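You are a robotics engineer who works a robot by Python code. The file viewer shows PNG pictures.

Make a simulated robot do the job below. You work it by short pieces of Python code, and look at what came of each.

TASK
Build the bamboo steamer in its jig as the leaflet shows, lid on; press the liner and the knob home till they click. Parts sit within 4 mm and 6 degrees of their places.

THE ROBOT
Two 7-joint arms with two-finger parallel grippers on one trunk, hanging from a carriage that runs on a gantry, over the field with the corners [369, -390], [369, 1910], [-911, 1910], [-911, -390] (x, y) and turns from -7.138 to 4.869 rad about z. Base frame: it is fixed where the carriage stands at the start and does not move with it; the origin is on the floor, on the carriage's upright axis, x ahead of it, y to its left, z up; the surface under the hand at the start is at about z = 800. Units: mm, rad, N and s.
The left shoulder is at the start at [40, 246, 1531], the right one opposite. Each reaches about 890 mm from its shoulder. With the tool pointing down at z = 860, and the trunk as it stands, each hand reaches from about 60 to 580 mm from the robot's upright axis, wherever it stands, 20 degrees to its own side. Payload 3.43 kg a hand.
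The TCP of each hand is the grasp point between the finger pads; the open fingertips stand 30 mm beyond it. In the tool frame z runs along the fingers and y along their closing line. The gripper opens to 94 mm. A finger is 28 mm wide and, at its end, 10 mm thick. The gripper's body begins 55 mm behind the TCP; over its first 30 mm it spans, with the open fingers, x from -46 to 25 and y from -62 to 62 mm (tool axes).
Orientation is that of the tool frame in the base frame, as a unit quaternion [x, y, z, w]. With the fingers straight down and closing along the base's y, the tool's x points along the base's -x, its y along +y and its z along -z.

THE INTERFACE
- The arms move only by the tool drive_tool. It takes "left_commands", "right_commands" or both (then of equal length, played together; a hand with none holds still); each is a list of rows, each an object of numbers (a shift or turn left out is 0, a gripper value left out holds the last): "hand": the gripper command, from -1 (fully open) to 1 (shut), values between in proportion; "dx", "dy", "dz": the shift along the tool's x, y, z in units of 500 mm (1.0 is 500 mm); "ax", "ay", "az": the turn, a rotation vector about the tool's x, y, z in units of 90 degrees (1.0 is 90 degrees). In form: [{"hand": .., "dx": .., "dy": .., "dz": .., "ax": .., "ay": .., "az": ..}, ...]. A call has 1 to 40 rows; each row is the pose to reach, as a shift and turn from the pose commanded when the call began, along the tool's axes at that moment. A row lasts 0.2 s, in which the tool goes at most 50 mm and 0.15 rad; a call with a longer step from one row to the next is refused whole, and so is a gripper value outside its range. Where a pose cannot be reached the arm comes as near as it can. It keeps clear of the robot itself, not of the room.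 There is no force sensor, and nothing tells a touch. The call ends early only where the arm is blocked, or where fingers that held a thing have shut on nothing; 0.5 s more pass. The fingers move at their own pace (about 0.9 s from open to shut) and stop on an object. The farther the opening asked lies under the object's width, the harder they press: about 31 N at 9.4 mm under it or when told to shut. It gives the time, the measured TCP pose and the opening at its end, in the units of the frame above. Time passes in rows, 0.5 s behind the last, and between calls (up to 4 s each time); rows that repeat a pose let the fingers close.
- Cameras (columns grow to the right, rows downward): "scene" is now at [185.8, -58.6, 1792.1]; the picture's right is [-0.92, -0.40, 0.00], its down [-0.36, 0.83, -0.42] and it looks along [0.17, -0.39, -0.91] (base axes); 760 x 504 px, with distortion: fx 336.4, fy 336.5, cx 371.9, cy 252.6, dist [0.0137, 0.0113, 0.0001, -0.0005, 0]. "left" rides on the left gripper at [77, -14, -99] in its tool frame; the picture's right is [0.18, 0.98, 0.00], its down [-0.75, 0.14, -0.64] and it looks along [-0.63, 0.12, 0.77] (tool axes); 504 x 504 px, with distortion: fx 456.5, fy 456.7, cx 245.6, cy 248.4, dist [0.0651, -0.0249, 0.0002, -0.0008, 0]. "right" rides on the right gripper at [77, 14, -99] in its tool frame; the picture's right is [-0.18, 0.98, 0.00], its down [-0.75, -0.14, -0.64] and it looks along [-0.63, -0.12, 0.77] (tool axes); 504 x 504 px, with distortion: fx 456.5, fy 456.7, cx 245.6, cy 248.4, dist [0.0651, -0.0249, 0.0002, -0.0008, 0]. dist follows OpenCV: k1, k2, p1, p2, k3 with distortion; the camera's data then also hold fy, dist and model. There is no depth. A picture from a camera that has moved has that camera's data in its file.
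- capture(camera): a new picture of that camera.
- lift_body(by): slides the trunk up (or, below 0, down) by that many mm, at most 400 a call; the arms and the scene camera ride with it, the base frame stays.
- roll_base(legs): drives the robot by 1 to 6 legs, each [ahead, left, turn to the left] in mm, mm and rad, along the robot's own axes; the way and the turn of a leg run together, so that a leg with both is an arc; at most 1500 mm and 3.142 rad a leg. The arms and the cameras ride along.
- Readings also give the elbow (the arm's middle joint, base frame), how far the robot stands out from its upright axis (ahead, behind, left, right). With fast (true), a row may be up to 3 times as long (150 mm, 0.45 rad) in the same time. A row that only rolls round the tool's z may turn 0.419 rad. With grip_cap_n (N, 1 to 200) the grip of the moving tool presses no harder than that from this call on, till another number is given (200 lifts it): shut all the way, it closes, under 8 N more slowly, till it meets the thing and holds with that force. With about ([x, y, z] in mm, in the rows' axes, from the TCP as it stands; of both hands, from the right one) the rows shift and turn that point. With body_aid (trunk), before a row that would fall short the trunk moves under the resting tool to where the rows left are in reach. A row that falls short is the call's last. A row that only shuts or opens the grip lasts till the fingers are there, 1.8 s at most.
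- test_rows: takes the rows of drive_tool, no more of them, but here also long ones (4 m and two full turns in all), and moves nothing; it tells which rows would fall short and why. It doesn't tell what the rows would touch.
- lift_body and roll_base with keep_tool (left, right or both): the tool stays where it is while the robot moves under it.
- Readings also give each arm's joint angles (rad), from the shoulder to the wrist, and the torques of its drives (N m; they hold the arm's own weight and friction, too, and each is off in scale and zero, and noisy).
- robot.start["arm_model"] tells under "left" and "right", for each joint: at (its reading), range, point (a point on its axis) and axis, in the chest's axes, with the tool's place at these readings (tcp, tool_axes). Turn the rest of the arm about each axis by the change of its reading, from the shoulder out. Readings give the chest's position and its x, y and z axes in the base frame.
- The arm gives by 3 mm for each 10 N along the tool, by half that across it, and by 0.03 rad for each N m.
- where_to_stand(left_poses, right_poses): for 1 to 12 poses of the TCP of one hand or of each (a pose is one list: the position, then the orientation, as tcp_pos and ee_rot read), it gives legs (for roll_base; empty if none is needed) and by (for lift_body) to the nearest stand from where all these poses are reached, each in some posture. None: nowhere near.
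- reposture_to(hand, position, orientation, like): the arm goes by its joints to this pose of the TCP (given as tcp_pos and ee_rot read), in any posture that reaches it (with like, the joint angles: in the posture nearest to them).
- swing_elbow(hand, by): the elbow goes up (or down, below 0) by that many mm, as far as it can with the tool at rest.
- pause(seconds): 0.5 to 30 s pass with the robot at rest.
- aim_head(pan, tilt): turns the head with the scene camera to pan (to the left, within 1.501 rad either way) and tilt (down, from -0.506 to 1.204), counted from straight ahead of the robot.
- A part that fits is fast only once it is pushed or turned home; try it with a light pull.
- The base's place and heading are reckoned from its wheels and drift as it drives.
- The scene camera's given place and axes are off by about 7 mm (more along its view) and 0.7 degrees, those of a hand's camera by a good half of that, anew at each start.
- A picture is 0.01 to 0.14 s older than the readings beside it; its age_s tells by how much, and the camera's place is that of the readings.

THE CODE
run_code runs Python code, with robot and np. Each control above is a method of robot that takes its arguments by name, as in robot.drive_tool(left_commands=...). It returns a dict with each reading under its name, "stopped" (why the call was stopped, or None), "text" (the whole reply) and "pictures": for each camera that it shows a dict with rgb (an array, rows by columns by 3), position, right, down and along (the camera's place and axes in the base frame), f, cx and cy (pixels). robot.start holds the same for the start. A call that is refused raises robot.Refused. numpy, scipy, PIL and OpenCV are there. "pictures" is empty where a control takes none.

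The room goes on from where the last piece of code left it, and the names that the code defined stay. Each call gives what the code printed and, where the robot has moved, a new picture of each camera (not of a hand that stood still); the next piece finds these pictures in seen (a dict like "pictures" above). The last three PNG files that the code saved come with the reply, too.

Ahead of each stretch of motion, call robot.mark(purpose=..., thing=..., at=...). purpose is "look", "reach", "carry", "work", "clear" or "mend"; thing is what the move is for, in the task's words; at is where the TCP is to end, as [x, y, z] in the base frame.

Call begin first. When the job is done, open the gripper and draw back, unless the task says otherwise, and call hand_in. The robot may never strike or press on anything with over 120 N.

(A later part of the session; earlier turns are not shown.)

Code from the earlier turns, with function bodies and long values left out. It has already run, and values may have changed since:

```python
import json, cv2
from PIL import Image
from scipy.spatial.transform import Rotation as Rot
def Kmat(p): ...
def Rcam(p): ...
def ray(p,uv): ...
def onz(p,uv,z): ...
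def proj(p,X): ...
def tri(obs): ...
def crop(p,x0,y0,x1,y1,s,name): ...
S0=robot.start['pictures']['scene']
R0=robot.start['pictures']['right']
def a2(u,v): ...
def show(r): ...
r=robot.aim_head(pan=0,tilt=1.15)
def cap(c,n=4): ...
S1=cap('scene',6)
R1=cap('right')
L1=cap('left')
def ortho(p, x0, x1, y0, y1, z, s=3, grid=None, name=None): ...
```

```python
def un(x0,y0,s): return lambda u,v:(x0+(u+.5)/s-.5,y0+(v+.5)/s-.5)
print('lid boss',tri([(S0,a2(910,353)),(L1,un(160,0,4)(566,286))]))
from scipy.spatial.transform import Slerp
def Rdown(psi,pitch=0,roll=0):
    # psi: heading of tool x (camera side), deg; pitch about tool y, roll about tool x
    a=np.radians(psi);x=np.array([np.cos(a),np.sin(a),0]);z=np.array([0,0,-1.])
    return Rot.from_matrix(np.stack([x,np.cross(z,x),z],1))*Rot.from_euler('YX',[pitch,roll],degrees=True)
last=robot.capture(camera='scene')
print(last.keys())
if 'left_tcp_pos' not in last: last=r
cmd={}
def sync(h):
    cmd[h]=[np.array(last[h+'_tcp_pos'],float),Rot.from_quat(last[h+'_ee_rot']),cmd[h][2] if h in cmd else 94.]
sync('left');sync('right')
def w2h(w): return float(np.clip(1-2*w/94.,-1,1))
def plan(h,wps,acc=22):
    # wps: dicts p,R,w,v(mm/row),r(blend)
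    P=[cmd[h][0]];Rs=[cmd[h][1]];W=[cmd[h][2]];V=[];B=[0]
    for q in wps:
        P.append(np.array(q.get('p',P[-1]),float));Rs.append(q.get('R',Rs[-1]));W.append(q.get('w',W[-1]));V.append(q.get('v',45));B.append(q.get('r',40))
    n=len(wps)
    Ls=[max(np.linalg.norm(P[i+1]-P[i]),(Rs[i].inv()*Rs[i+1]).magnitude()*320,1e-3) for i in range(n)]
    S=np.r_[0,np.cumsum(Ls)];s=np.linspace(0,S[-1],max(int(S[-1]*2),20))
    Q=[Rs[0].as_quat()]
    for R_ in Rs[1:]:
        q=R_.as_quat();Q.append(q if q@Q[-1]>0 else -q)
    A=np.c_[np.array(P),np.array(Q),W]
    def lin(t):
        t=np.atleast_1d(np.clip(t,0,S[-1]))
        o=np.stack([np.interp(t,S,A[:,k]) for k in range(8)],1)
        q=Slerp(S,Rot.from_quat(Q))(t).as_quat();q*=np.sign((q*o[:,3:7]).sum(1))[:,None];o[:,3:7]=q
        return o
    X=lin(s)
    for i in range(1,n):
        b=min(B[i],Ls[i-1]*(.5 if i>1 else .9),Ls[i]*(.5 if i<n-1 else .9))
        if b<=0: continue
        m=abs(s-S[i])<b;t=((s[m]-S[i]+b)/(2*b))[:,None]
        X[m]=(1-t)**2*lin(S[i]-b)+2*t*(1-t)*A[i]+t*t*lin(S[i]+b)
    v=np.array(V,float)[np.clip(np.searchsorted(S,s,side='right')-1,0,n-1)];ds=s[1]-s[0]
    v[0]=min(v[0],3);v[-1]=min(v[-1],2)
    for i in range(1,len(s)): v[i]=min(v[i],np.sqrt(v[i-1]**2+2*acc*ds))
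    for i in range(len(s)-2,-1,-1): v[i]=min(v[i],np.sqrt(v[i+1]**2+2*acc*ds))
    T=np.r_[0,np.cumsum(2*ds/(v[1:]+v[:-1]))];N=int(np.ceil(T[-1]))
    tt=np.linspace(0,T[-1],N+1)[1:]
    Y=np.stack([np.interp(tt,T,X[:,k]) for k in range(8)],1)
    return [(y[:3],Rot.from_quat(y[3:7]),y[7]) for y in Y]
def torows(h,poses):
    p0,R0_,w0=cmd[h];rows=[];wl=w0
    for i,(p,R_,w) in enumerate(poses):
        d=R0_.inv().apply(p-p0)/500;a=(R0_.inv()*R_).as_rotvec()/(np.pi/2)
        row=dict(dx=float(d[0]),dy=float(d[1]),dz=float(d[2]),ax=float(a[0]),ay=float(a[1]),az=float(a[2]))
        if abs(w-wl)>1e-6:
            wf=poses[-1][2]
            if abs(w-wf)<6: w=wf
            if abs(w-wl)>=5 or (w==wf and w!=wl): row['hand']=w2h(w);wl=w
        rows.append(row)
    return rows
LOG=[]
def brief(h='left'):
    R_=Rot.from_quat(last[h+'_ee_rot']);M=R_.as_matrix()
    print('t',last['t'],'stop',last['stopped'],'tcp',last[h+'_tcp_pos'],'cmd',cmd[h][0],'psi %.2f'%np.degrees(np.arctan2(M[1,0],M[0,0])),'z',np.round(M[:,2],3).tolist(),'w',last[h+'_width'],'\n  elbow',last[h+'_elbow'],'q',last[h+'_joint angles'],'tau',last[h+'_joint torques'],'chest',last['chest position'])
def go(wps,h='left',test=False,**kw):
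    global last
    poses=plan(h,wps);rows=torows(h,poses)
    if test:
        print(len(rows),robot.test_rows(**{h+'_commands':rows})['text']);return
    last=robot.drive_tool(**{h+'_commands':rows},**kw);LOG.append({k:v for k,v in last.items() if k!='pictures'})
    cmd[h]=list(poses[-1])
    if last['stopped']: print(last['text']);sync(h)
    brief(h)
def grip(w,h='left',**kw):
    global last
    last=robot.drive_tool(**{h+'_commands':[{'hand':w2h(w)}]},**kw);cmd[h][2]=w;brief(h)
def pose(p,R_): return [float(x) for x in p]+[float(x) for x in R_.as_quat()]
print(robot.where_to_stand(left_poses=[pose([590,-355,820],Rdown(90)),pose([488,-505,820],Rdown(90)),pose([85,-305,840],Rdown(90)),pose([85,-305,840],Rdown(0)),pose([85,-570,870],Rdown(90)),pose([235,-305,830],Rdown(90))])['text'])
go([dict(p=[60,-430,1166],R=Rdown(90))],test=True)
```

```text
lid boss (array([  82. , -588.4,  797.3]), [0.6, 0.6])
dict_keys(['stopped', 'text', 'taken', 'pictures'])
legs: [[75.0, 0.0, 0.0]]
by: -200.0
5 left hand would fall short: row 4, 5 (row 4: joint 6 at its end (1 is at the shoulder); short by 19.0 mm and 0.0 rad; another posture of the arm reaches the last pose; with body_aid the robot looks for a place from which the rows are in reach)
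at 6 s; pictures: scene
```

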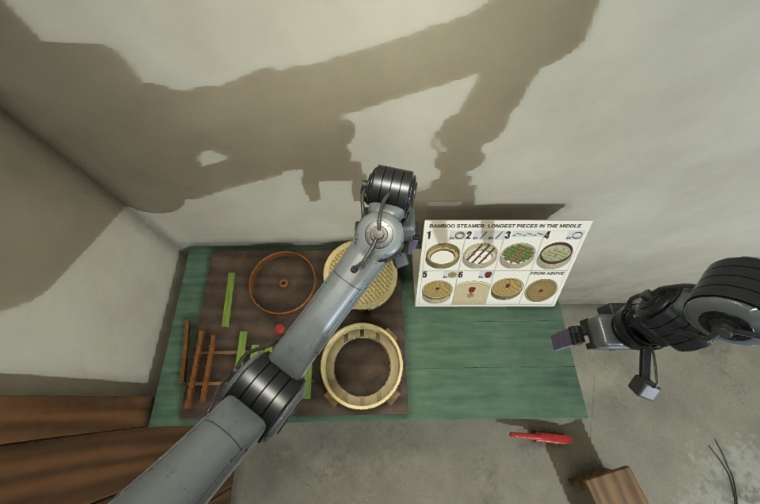

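```python
from scipy.optimize import least_squares
AM=robot.start['arm_model']
def fk(h,q,chest=None,axes=None):
    m=AM[h];Rm=np.eye(3);t=np.zeros(3);pts=[]
    for i in range(7):
        p=np.array(m['point'][i]);a=np.array(m['axis'][i]);a=a/np.linalg.norm(a)
        pts.append(Rm@p+t)
        Ri=cv2.Rodrigues(a*(q[i]-m['at'][i]))[0]
        t=t+Rm@(p-Ri@p);Rm=Rm@Ri
    C=np.array(last['chest axes'] if axes is None else axes).T;c=np.array(last['chest position'] if chest is None else chest)
    return C@(Rm@np.array(m['tcp'])+t)+c, C@Rm@np.array(m['tool_axes']).T, np.array(pts)@C.T+c
print(fk('left',last['left_joint angles']))
def ik(h,p,R_,q0,chest=None,fix=None,wreg=.5):
    rg=np.array(AM[h]['range']);M=R_.as_matrix();q0=np.array(q0,float)
    def f(q):
        a,b,c=fk(h,q,chest)
        e=[a-p,300*cv2.Rodrigues(M.T@b)[0].ravel(),wreg*(q-q0)]
        if fix is not None: e.append([300*(q[fix[0]]-fix[1])])
        return np.concatenate(e)
    s=least_squares(f,np.clip(q0,rg[:,0]+.03,rg[:,1]-.03),bounds=(rg[:,0]+.02,rg[:,1]-.02),max_nfev=40)
    return s.x,np.linalg.norm(s.fun[:6])+(abs(s.fun[-1]) if fix is not None else 0),fk(h,s.x,chest)[2][3]
q0=last['left_joint angles']
for ch in ([60,15,1400],[60,15,1330]):
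  print('chest',ch)
  for p,psi in (([590,-355,820],90),([550,-305,950],90),([488,-505,820],90),([235,-305,830],90),([235,-305,950],90),([85,-305,840],90),([85,-305,950],90),([100,-230,1000],90),([85,-580,860],90)):
    out=[]
    for q3 in (-1.2,-.9,-.6,-.3,0,.3,.6):
        q,e,el=ik('left',np.array(p),Rdown(psi),q0,ch,(2,q3))
        if e<2: out.append('%.1f:(ex%d q2 %.2f q4 %.1f q6 %.2f q7 %.1f)'%(q3,el[0],q[1],q[3],q[5],q[6]))
    print(p,psi,*out)
```

```text
(array([  13.9, -516.7, 1164.2]), array([[ 0.,  1., -0.],
       [ 1., -0.,  0.],
       [ 0., -0., -1.]]), array([[ 233.3,  -27. , 1530.3],
       [ 306.3,  -28. , 1530.3],
       [ 280.4,  -81.2, 1447.7],
       [ 203. , -224.5, 1272.3],
       [  32.6, -445.5, 1328.6],
       [  13.9, -516.9, 1354.2],
       [  13.9, -516.8, 1299.2]]))
chest [60, 15, 1400]
[590, -355, 820] 90
[550, -305, 950] 90 0.3:(ex422 q2 0.32 q4 1.9 q6 -1.98 q7 -1.3) 0.6:(ex343 q2 0.06 q4 1.9 q6 -1.89 q7 -0.9)
[488, -505, 820] 90 0.0:(ex445 q2 0.43 q4 0.8 q6 -1.11 q7 0.7) 0.3:(ex397 q2 0.25 q4 0.9 q6 -1.36 q7 0.2) 0.6:(ex319 q2 -0.00 q4 0.8 q6 -1.16 q7 -1.4)
[235, -305, 830] 90 -0.3:(ex322 q2 0.08 q4 1.8 q6 -1.52 q7 -0.0)
[235, -305, 950] 90 -0.9:(ex454 q2 0.53 q4 2.1 q6 -1.99 q7 -0.2) -0.6:(ex412 q2 0.37 q4 2.1 q6 -1.91 q7 -0.1) -0.3:(ex343 q2 0.14 q4 2.2 q6 -1.86 q7 0.2) 0.0:(ex252 q2 -0.16 q4 2.1 q6 -1.88 q7 0.5)
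[85, -305, 840] 90 -0.6:(ex308 q2 0.06 q4 1.7 q6 -1.57 q7 0.9)
[85, -305, 950] 90 -1.2:(ex362 q2 0.26 q4 1.9 q6 -1.99 q7 0.1) -0.9:(ex341 q2 0.18 q4 2.0 q6 -1.90 q7 0.4) -0.6:(ex293 q2 0.02 q4 2.0 q6 -1.88 q7 0.7) -0.3:(ex216 q2 -0.24 q4 1.9 q6 -1.94 q7 1.1)
[100, -230, 1000] 90
[85, -580, 860] 90 -0.3:(ex218 q2 -0.22 q4 0.6 q6 -1.31 q7 0.5) 0.0:(ex175 q2 -0.38 q4 0.3 q6 -1.12 q7 -0.2)
chest [60, 15, 1330]
[590, -355, 820] 90 0.6:(ex363 q2 0.12 q4 1.6 q6 -1.70 q7 -1.1)
[550, -305, 950] 90
[488, -505, 820] 90 0.3:(ex355 q2 0.13 q4 1.2 q6 -1.62 q7 -0.6)
[235, -305, 830] 90 -0.9:(ex426 q2 0.44 q4 1.9 q6 -1.89 q7 -0.5) -0.6:(ex390 q2 0.30 q4 2.0 q6 -1.77 q7 -0.3) -0.3:(ex339 q2 0.13 q4 2.0 q6 -1.72 q7 0.1) 0.0:(ex272 q2 -0.10 q4 2.0 q6 -1.74 q7 0.6) 0.3:(ex197 q2 -0.35 q4 1.9 q6 -1.85 q7 0.9)
[235, -305, 950] 90
[85, -305, 840] 90 -1.2:(ex345 q2 0.21 q4 1.8 q6 -1.91 q7 -0.1) -0.9:(ex334 q2 0.16 q4 1.9 q6 -1.79 q7 0.3) -0.6:(ex300 q2 0.04 q4 1.9 q6 -1.77 q7 0.8) -0.3:(ex235 q2 -0.18 q4 1.8 q6 -1.84 q7 1.2)
[85, -305, 950] 90
[100, -230, 1000] 90
[85, -580, 860] 90 -0.3:(ex217 q2 -0.23 q4 0.9 q6 -1.57 q7 0.3)
at 6 s; pictures: none, as the robot has not moved
```

```python
go([dict(p=[80,-410,1040],R=Rdown(90)),dict(p=[110,-225,1030]),dict(p=[540,-240,1030])],test=True)
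robot.mark(purpose="look",thing="lid and hoop, on the way to the bars",at=[80,-410,1040])
go([dict(p=[80,-410,1040],R=Rdown(90))])
V={}
def snap(n,h='left',k=3):
    p=cap(h,k);p['tcp']=np.array(last[h+'_tcp_pos']);p['rot']=Rot.from_quat(last[h+'_ee_rot']);p['w']=last[h+'_width'];p['cmd']=list(cmd[h]);V[n]=p;return p
snap('a');
```

```text
20 every row is in reach
t 7.6 stop None tcp [80.3, -410.9, 1038.6] cmd [  80. -410. 1040.] psi 89.76 z [-0.001, -0.001, -1.0] w 94.1 
  elbow [273.6, -109.7, 1201.2] q [0.171, -0.042, -0.642, 1.564, 0.424, -1.738, 0.229] tau [8.3, -9.26, 0.8, 12.65, 0.17, -0.12, 0.04] chest [60.7, 15.4, 1530.3]
at 8 s; pictures: scene, left
```

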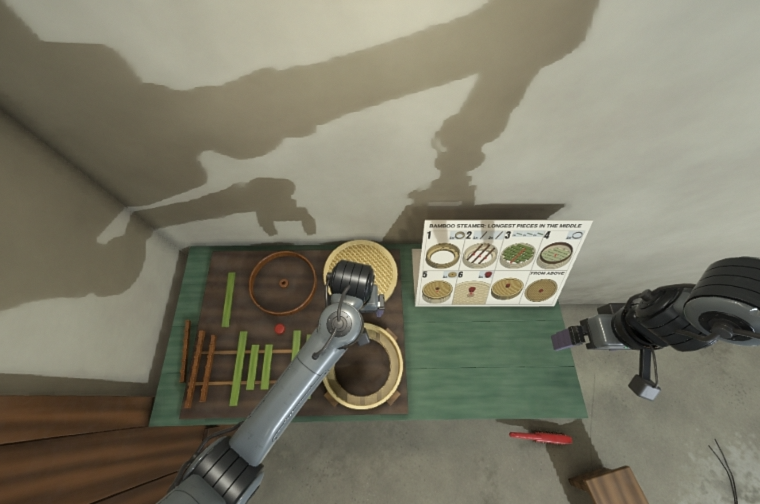

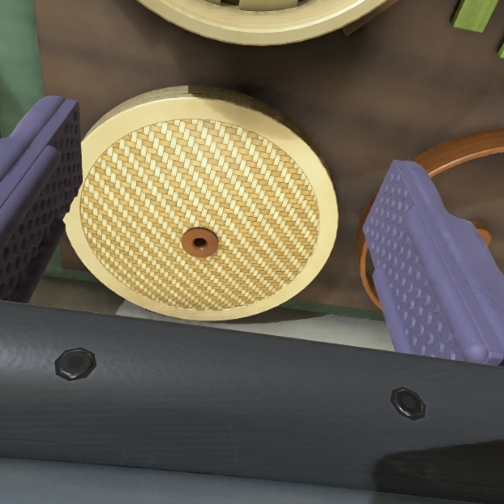

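```python
S2=cap('scene',4)
crop(V['a'],50,70,350,330,5,'a.png')
print(tri([(V['a'],(199.7,242.5)),(L1,un(160,0,4)(566,286))]))
robot.mark(purpose="look",thing="hoop's notches, on the way to the bars",at=[95,-222,1030])
go([dict(p=[95,-222,1030])])
snap('b');crop(V['b'],0,0,504,360,3,'b.png')
```

```text
(array([  71.2, -570.1,  852.8]), [0.8, 0.8])
t 9.5 stop None tcp [94.3, -221.7, 1028.7] cmd [  95. -222. 1030.] psi 90.16 z [0.0, -0.003, -1.0] w 94.1 
  elbow [381.7, -13.6, 1199.5] q [-0.098, 0.304, -1.007, 2.016, 0.508, -1.723, 0.546] tau [2.67, -5.21, 0.78, 12.08, -0.04, -0.07, 0.0] chest [60.7, 15.3, 1530.3]
at 9 s; pictures: scene, left, a.png, b.png
```

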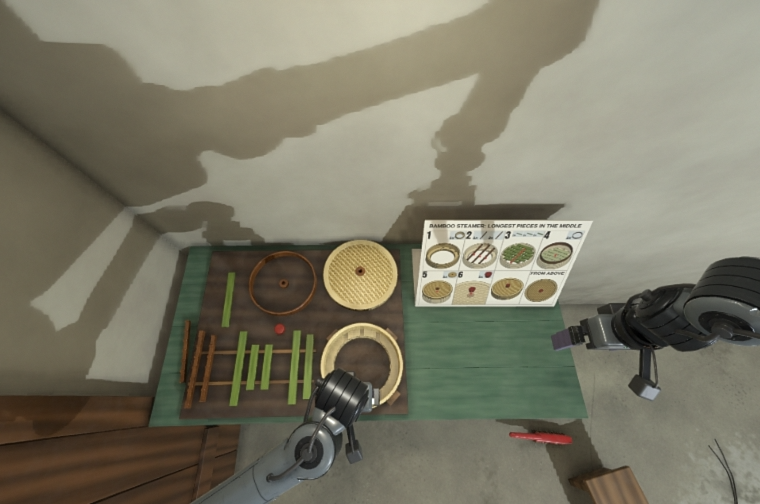

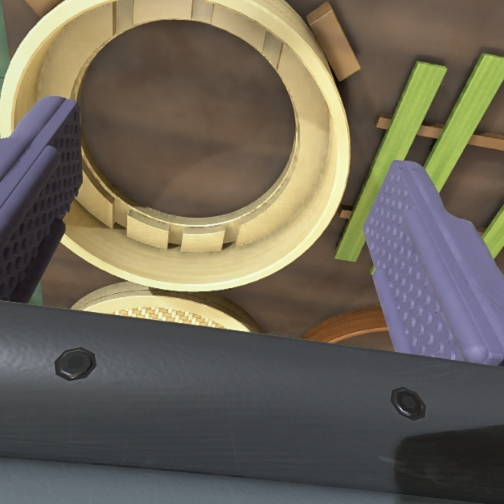

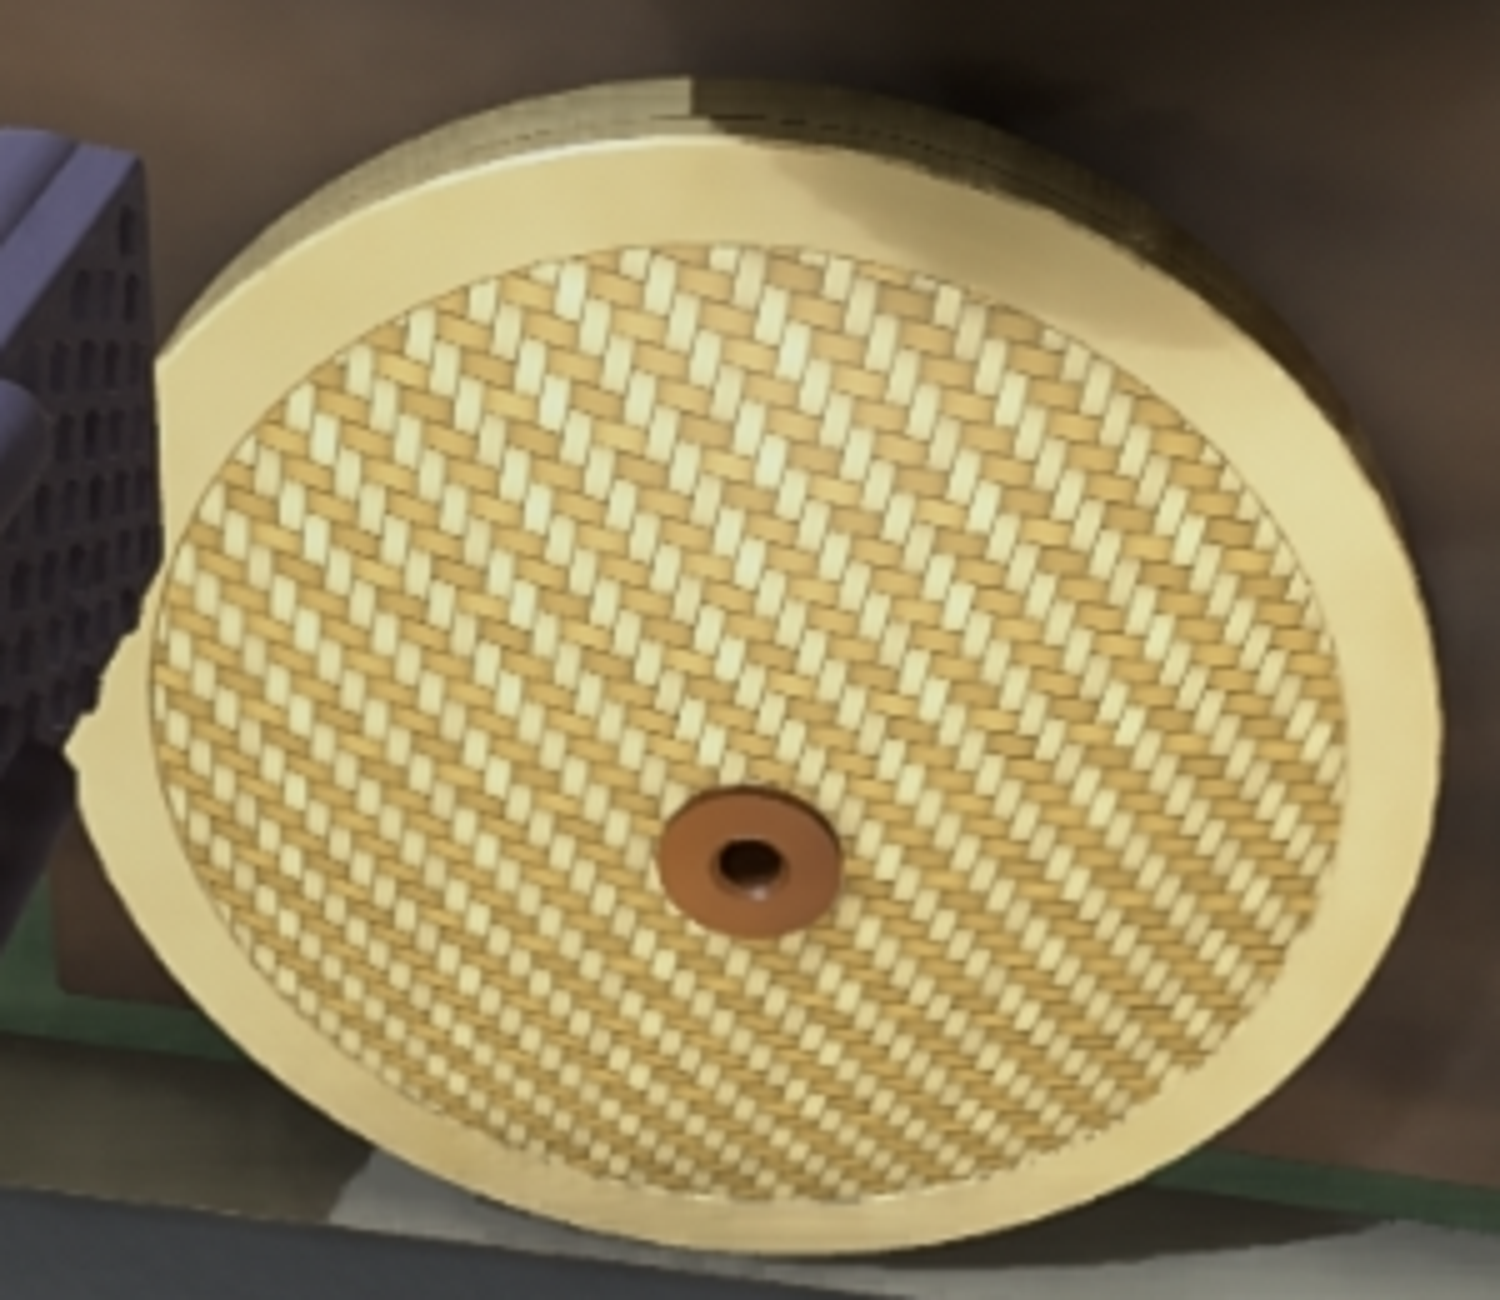

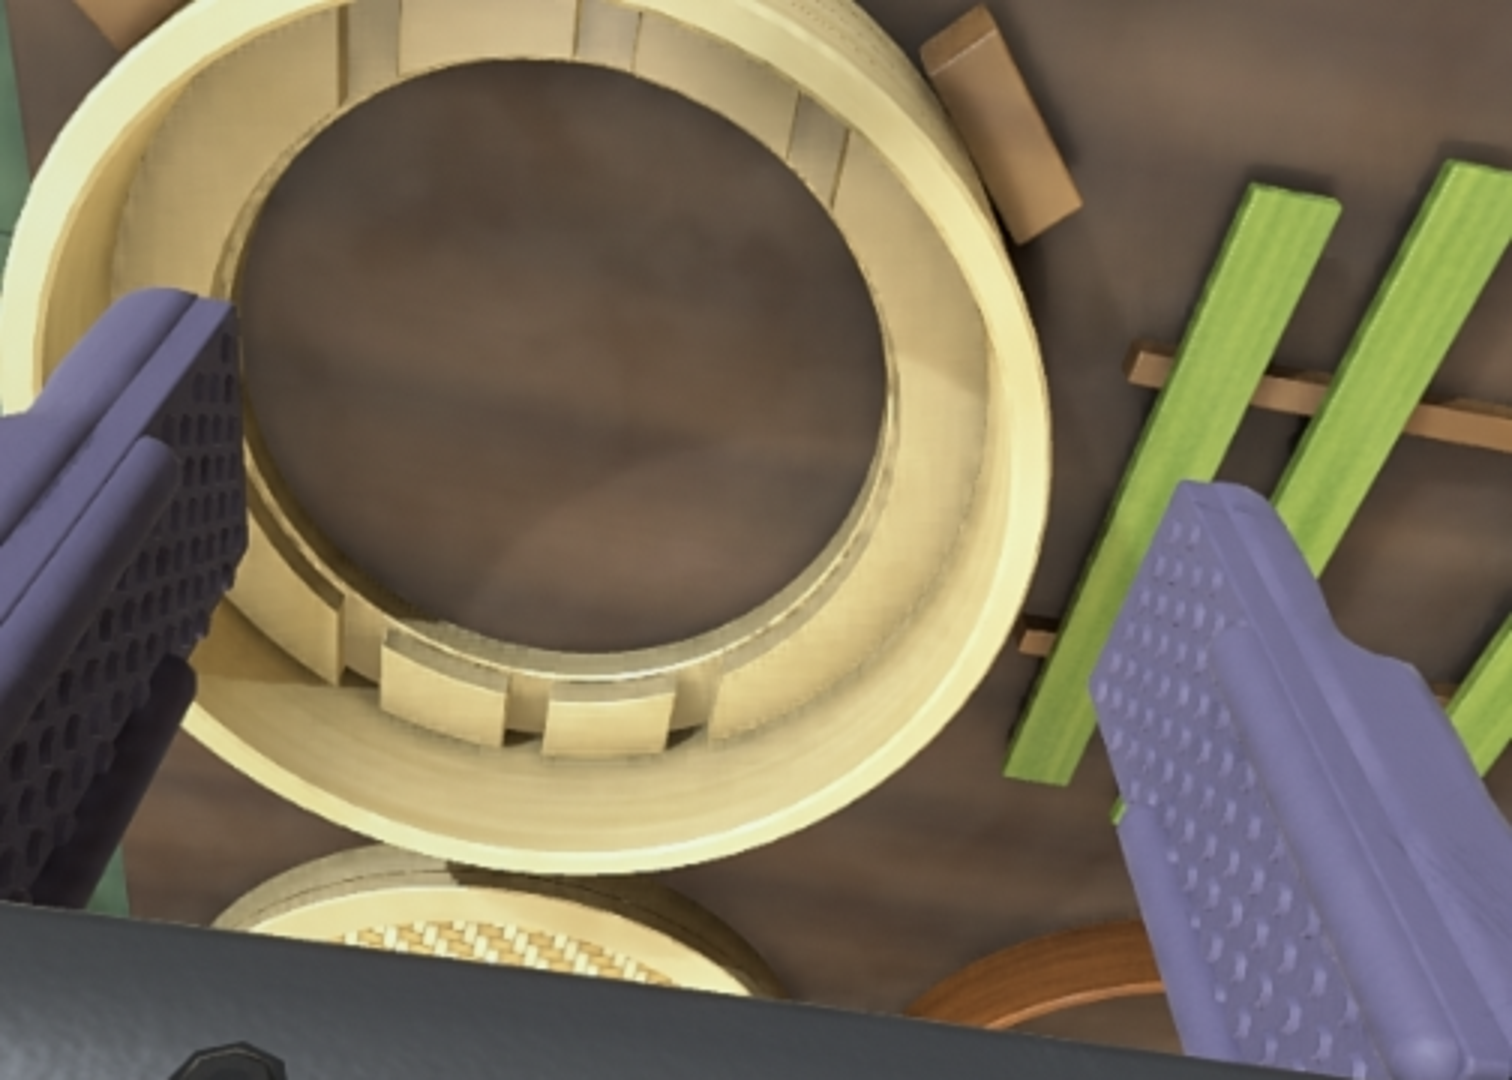

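```python
S3=cap('scene',4)
robot.mark(purpose="reach",thing="long bar",at=[535,-215,1030])
go([dict(p=[350,-215,1030])]);snap('c')
go([dict(p=[515,-215,1030])]);snap('d')
S4=cap('scene',6)
crop(V['c'],0,0,504,360,3,'a.png');crop(V['d'],0,0,504,360,3,'b.png')
```

```text
t 11.4 stop None tcp [350.4, -214.0, 1031.3] cmd [ 350. -215. 1030.] psi 90.08 z [0.0, 0.0, -1.0] w 94.1 
  elbow [329.4, 134.2, 1233.3] q [-0.599, 0.061, -0.028, 2.222, 0.642, -1.63, -0.569] tau [-0.25, 1.03, 0.76, 12.54, 0.09, 0.04, 0.06] chest [60.7, 15.4, 1530.0]
t 13.0 stop None tcp [515.4, -214.6, 1029.4] cmd [ 515. -215. 1030.] psi 90.08 z [0.0, 0.0, -1.0] w 94.1 
  elbow [286.3, 50.2, 1200.5] q [-0.312, -0.119, 0.609, 2.028, 0.574, -1.73, -1.166] tau [1.8, 6.1, 0.9, 11.91, 0.17, 0.06, 0.15] chest [60.7, 15.4, 1530.0]
at 13 s; pictures: scene, left, a.png, b.png
```

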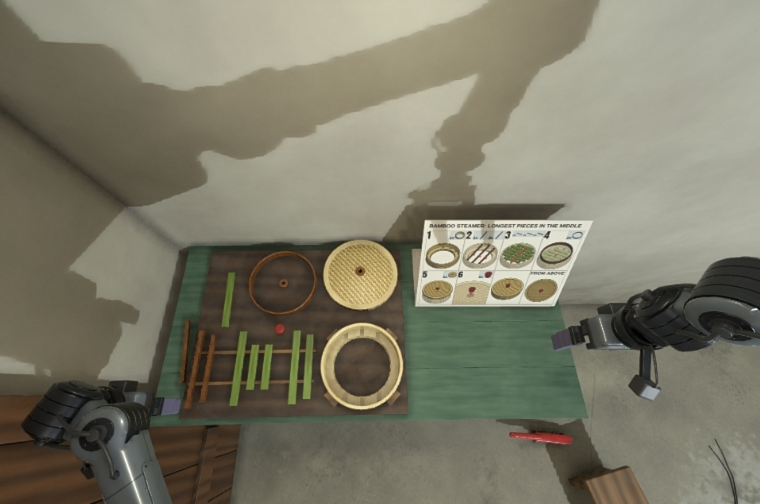

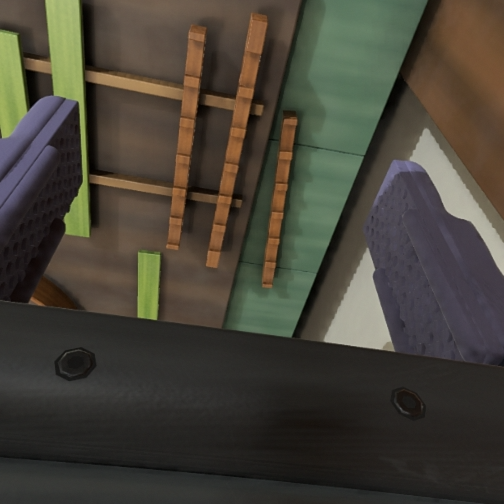

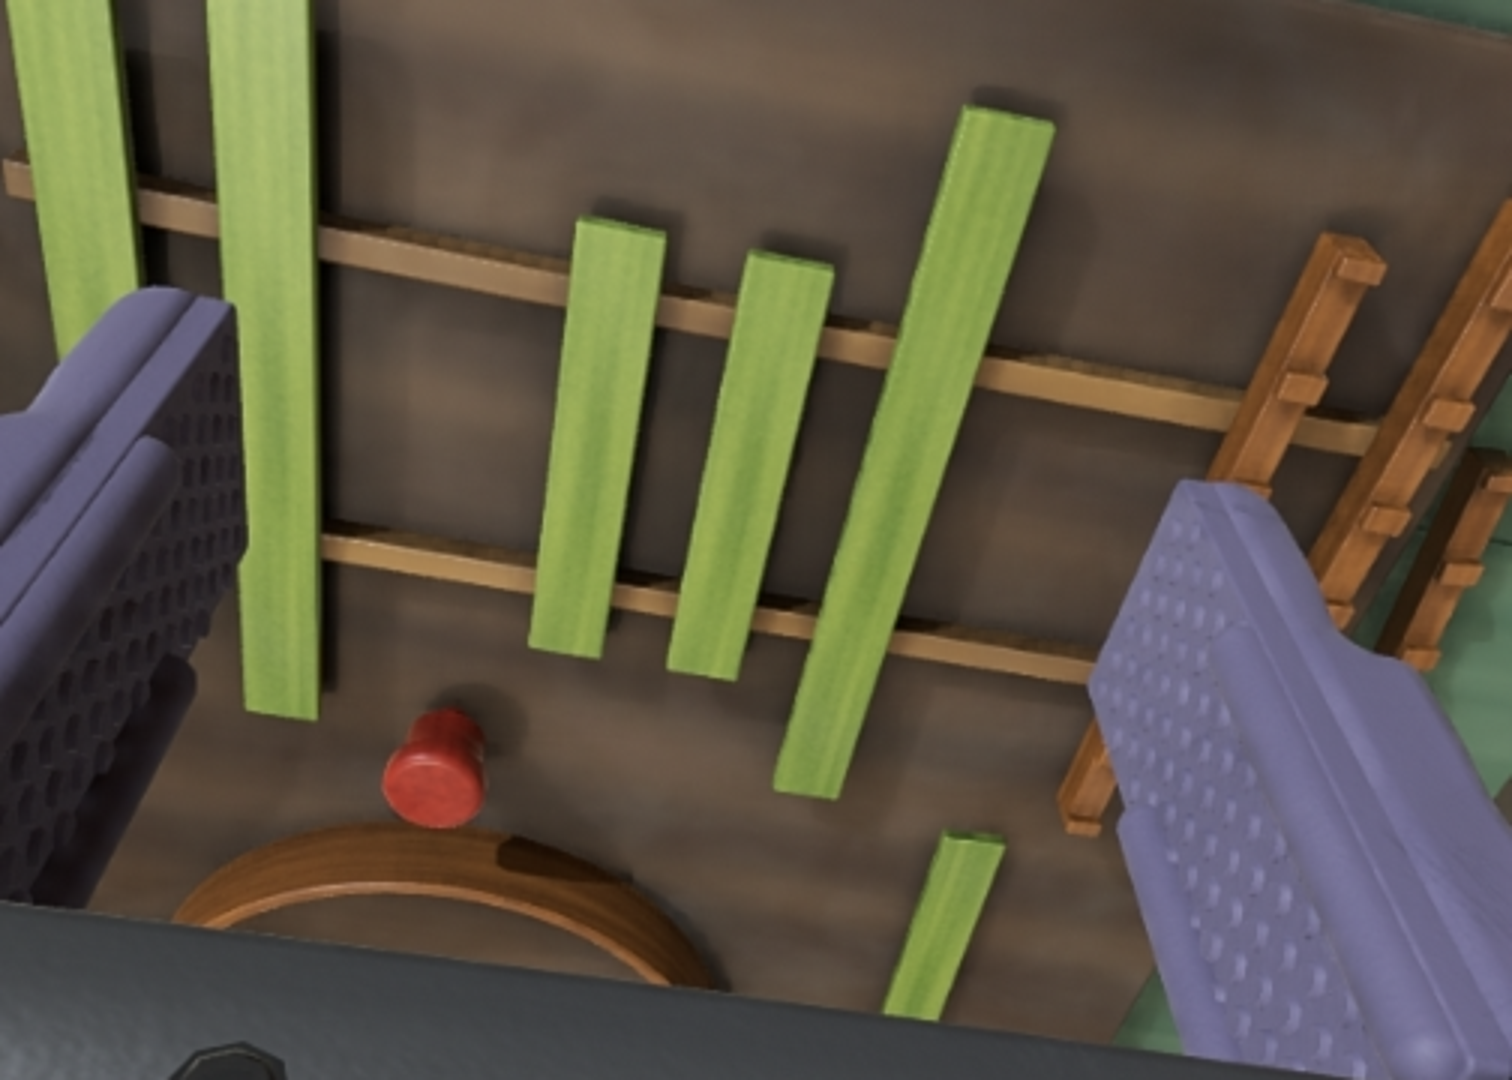

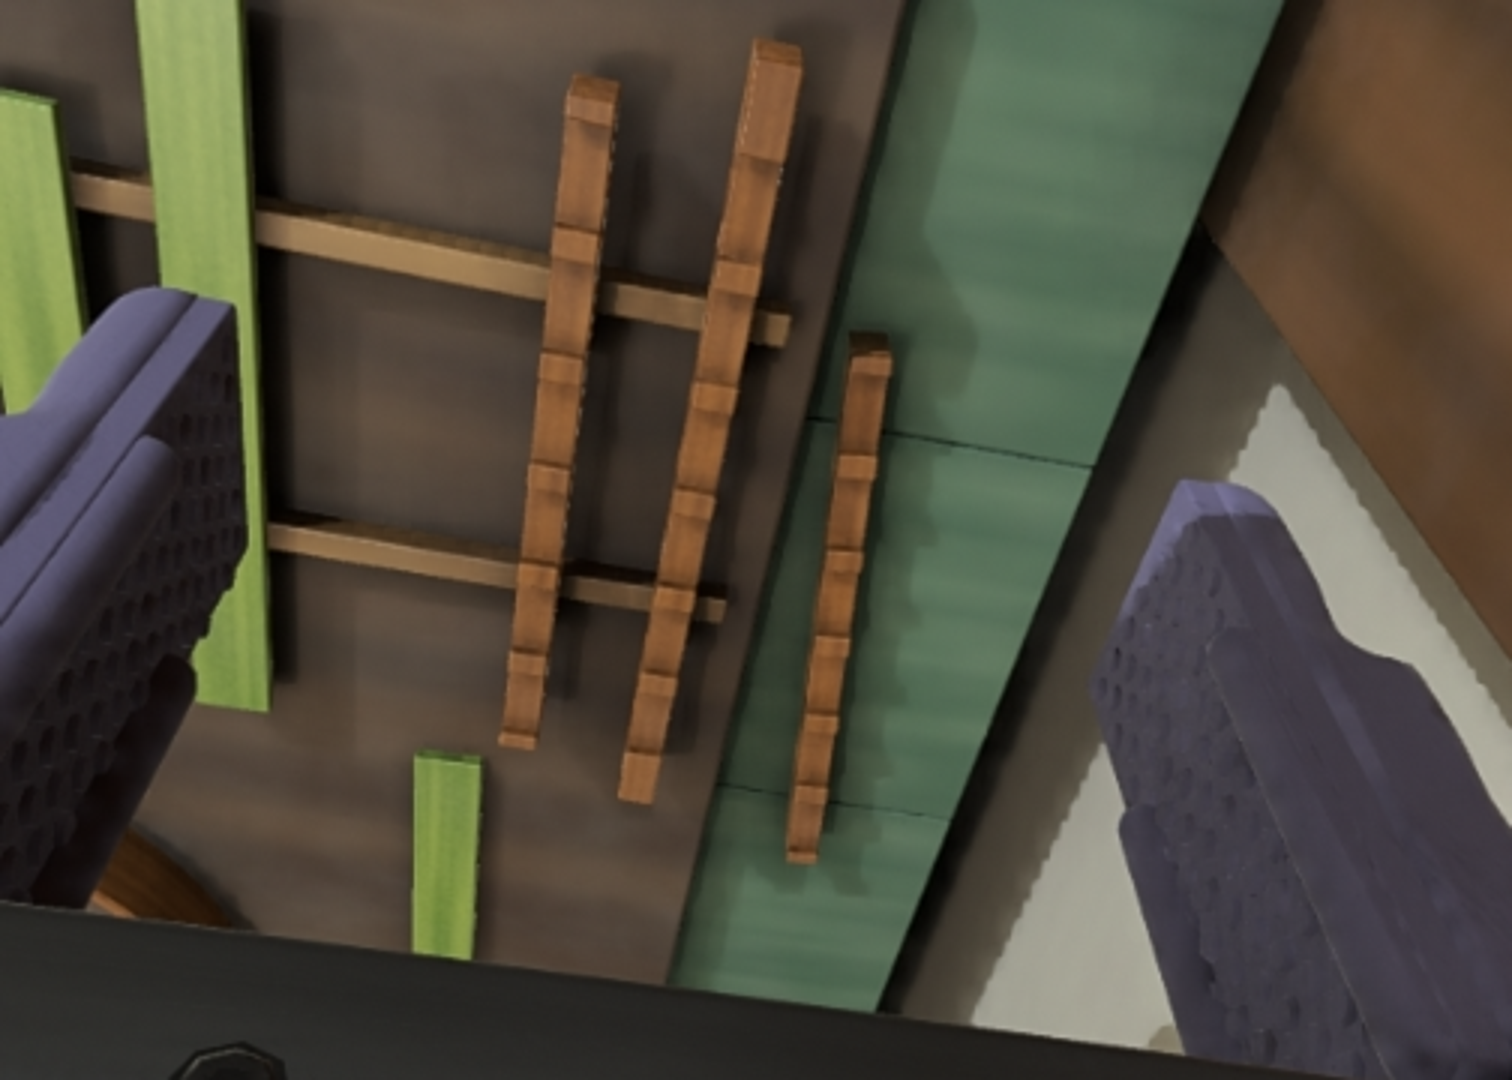

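```python
u3=un(0,0,3)
def T(name,**o):
    X,e=tri([(V[k],u3(*uv)) for k,uv in o.items()]);print(name,X,e);return X
T('slat5 far +x',c=(837,799),d=(270,712))
T('slat4 near +x top',c=(834,268),d=(55,103))
T('loose slat near -x top',c=(944,837),d=(415,757))
T('loose slat near +x top',c=(1005,843),d=(482,763))
T('short bar far -x',c=(1066,833),d=(499,745))
T('short bar far +x',c=(1099,836),d=(534,749))
T('short bar tooth0',c=(1361,268),d=(590,110))
T('short bar tooth1',c=(1303,389),d=(576,247))
T('long bar tooth1',c=(1450,414),d=(735,279))
T('long bar tooth2',c=(1387,520),d=(714,400))
T('bar3 tooth1',c=(1461,573),d=(856,468))
T('bar3 tooth2',c=(1420,658),d=(844,563))
T('rail end',b=(1128,378),c=(6,194))
for n,p in V.items(): print(n,p['position'],p['rot'].inv().apply(p['position']-p['tcp']))
print(onz(V['d'],[u3(1283,0),u3(878,1010),u3(1205,225)],800))
print(onz(V['d'],[u3(1205,225),u3(1512,650)],0))
ortho(S4,-60,660,-690,-150,820,2,50,'c.png');
crop(V['c'],115,225,185,285,12,'a.png')
```

```text
slat5 far +x [ 415.  -402.1  825.1] [1.3, 1.3]
slat4 near +x top [ 377.6 -247.3  823.6] [1.0, 1.0]
loose slat near -x top [ 454.2 -419.3  816.1] [1.3, 1.3]
loose slat near +x top [ 473.9 -418.5  815.7] [1.4, 1.4]
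short bar far -x [ 480.  -390.8  838.4] [1.4, 1.4]
short bar far +x [ 489.7 -390.   838.7] [1.3, 1.3]
short bar tooth0 [ 485.9 -222.8  837.1] [0.8, 0.8]
short bar tooth1 [ 486.  -250.   837.6] [1.0, 1.0]
long bar tooth1 [ 520.2 -249.4  839.4] [0.9, 0.9]
long bar tooth2 [ 520.6 -278.   838. ] [0.8, 0.8]
bar3 tooth1 [ 560.6 -299.6  817.1] [0.9, 0.9]
bar3 tooth2 [ 564.3 -327.6  816.8] [0.8, 0.8]
rail end [ 198.4 -268.6  821.3] [0.1, 0.1]
a [  65.6 -333.2 1138. ] [ 77.5 -15.2 -99.5]
b [  80.8 -145.1 1127.3] [ 76.4 -13.3 -98.8]
c [ 335.5 -137.2 1130. ] [ 76.8 -14.8 -98.7]
d [ 500.9 -137.4 1128.5] [ 77.2 -14.4 -99.1]
[[ 625.9 -184.7  800. ]
 [ 625.7 -524.7  800. ]
 [ 628.9 -231.2  800. ]]
[[ 940.5 -459.6    0. ]
 [1407.4 -800.5    0. ]]
at 13 s; pictures: c.png, a.png
```

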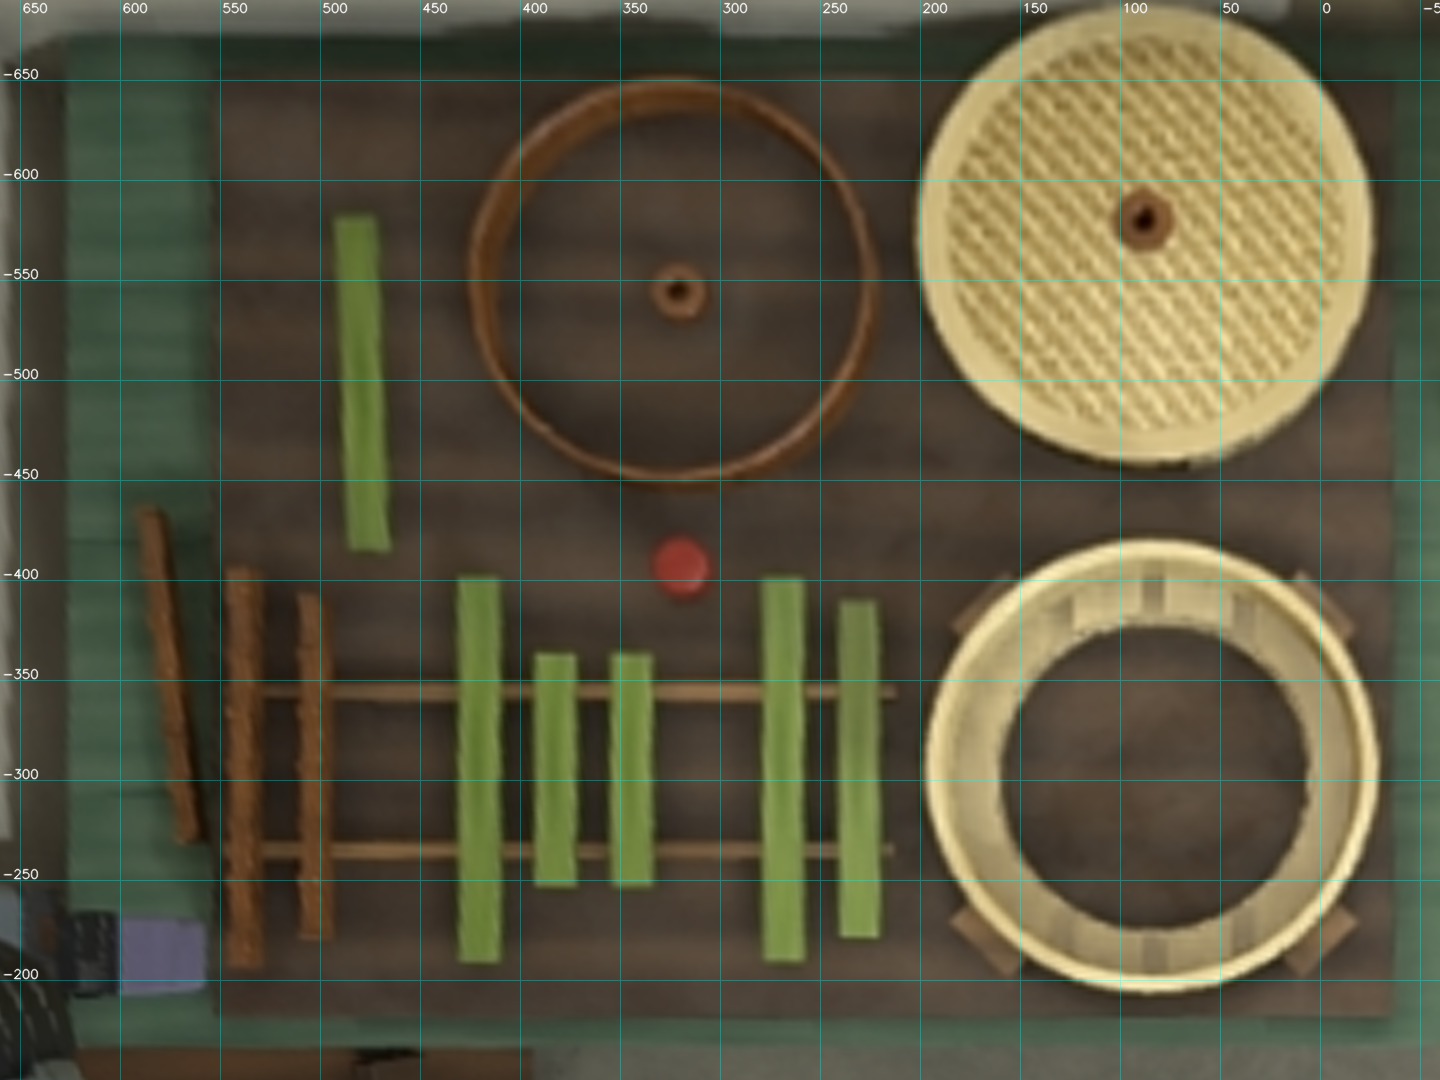

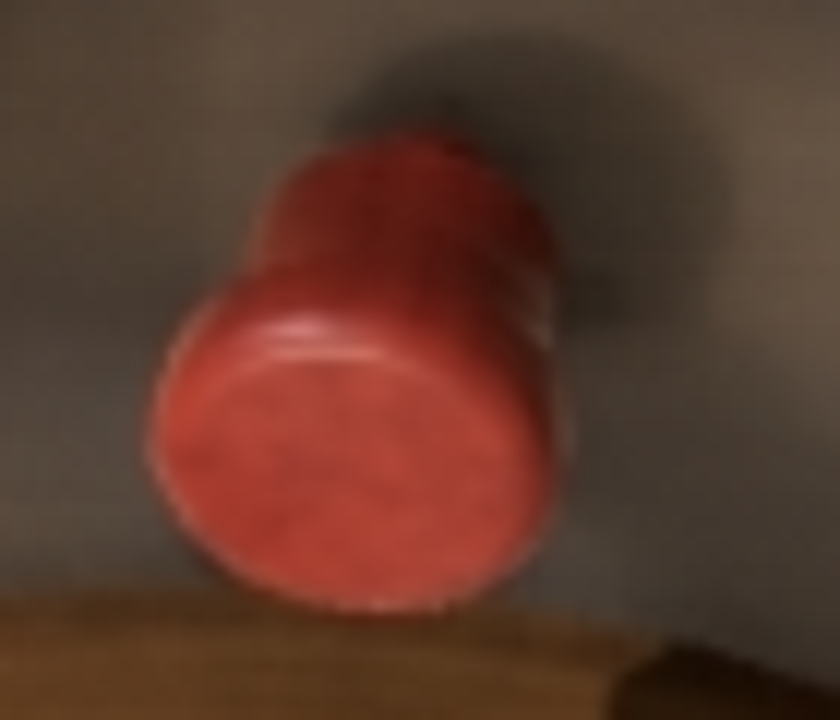

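```python
robot.mark(purpose="reach",thing="long bar",at=[515,-215,915])
last=robot.lift_body(by=-115);cmd['left'][0]=cmd['left'][0]+[0,0,-115];sync('right');brief()
snap('e');S5=cap('scene',6)
crop(V['e'],0,0,504,360,3,'a.png')
ortho(S5,-60,660,-690,-150,825,2,50,'c.png');
```

```text
t 15.0 stop None tcp [514.5, -214.4, 913.8] cmd [ 515. -215.  915.] psi 90.08 z [0.0, 0.0, -1.0] w 94.1 
  elbow [288.9, 51.8, 1086.5] q [-0.319, -0.105, 0.586, 2.026, 0.621, -1.731, -1.189] tau [1.11, 4.88, 1.42, 12.53, 0.09, 0.17, 0.01] chest [59.5, 14.3, 1416.3]
at 15 s; pictures: scene, right, left, a.png, c.png
```

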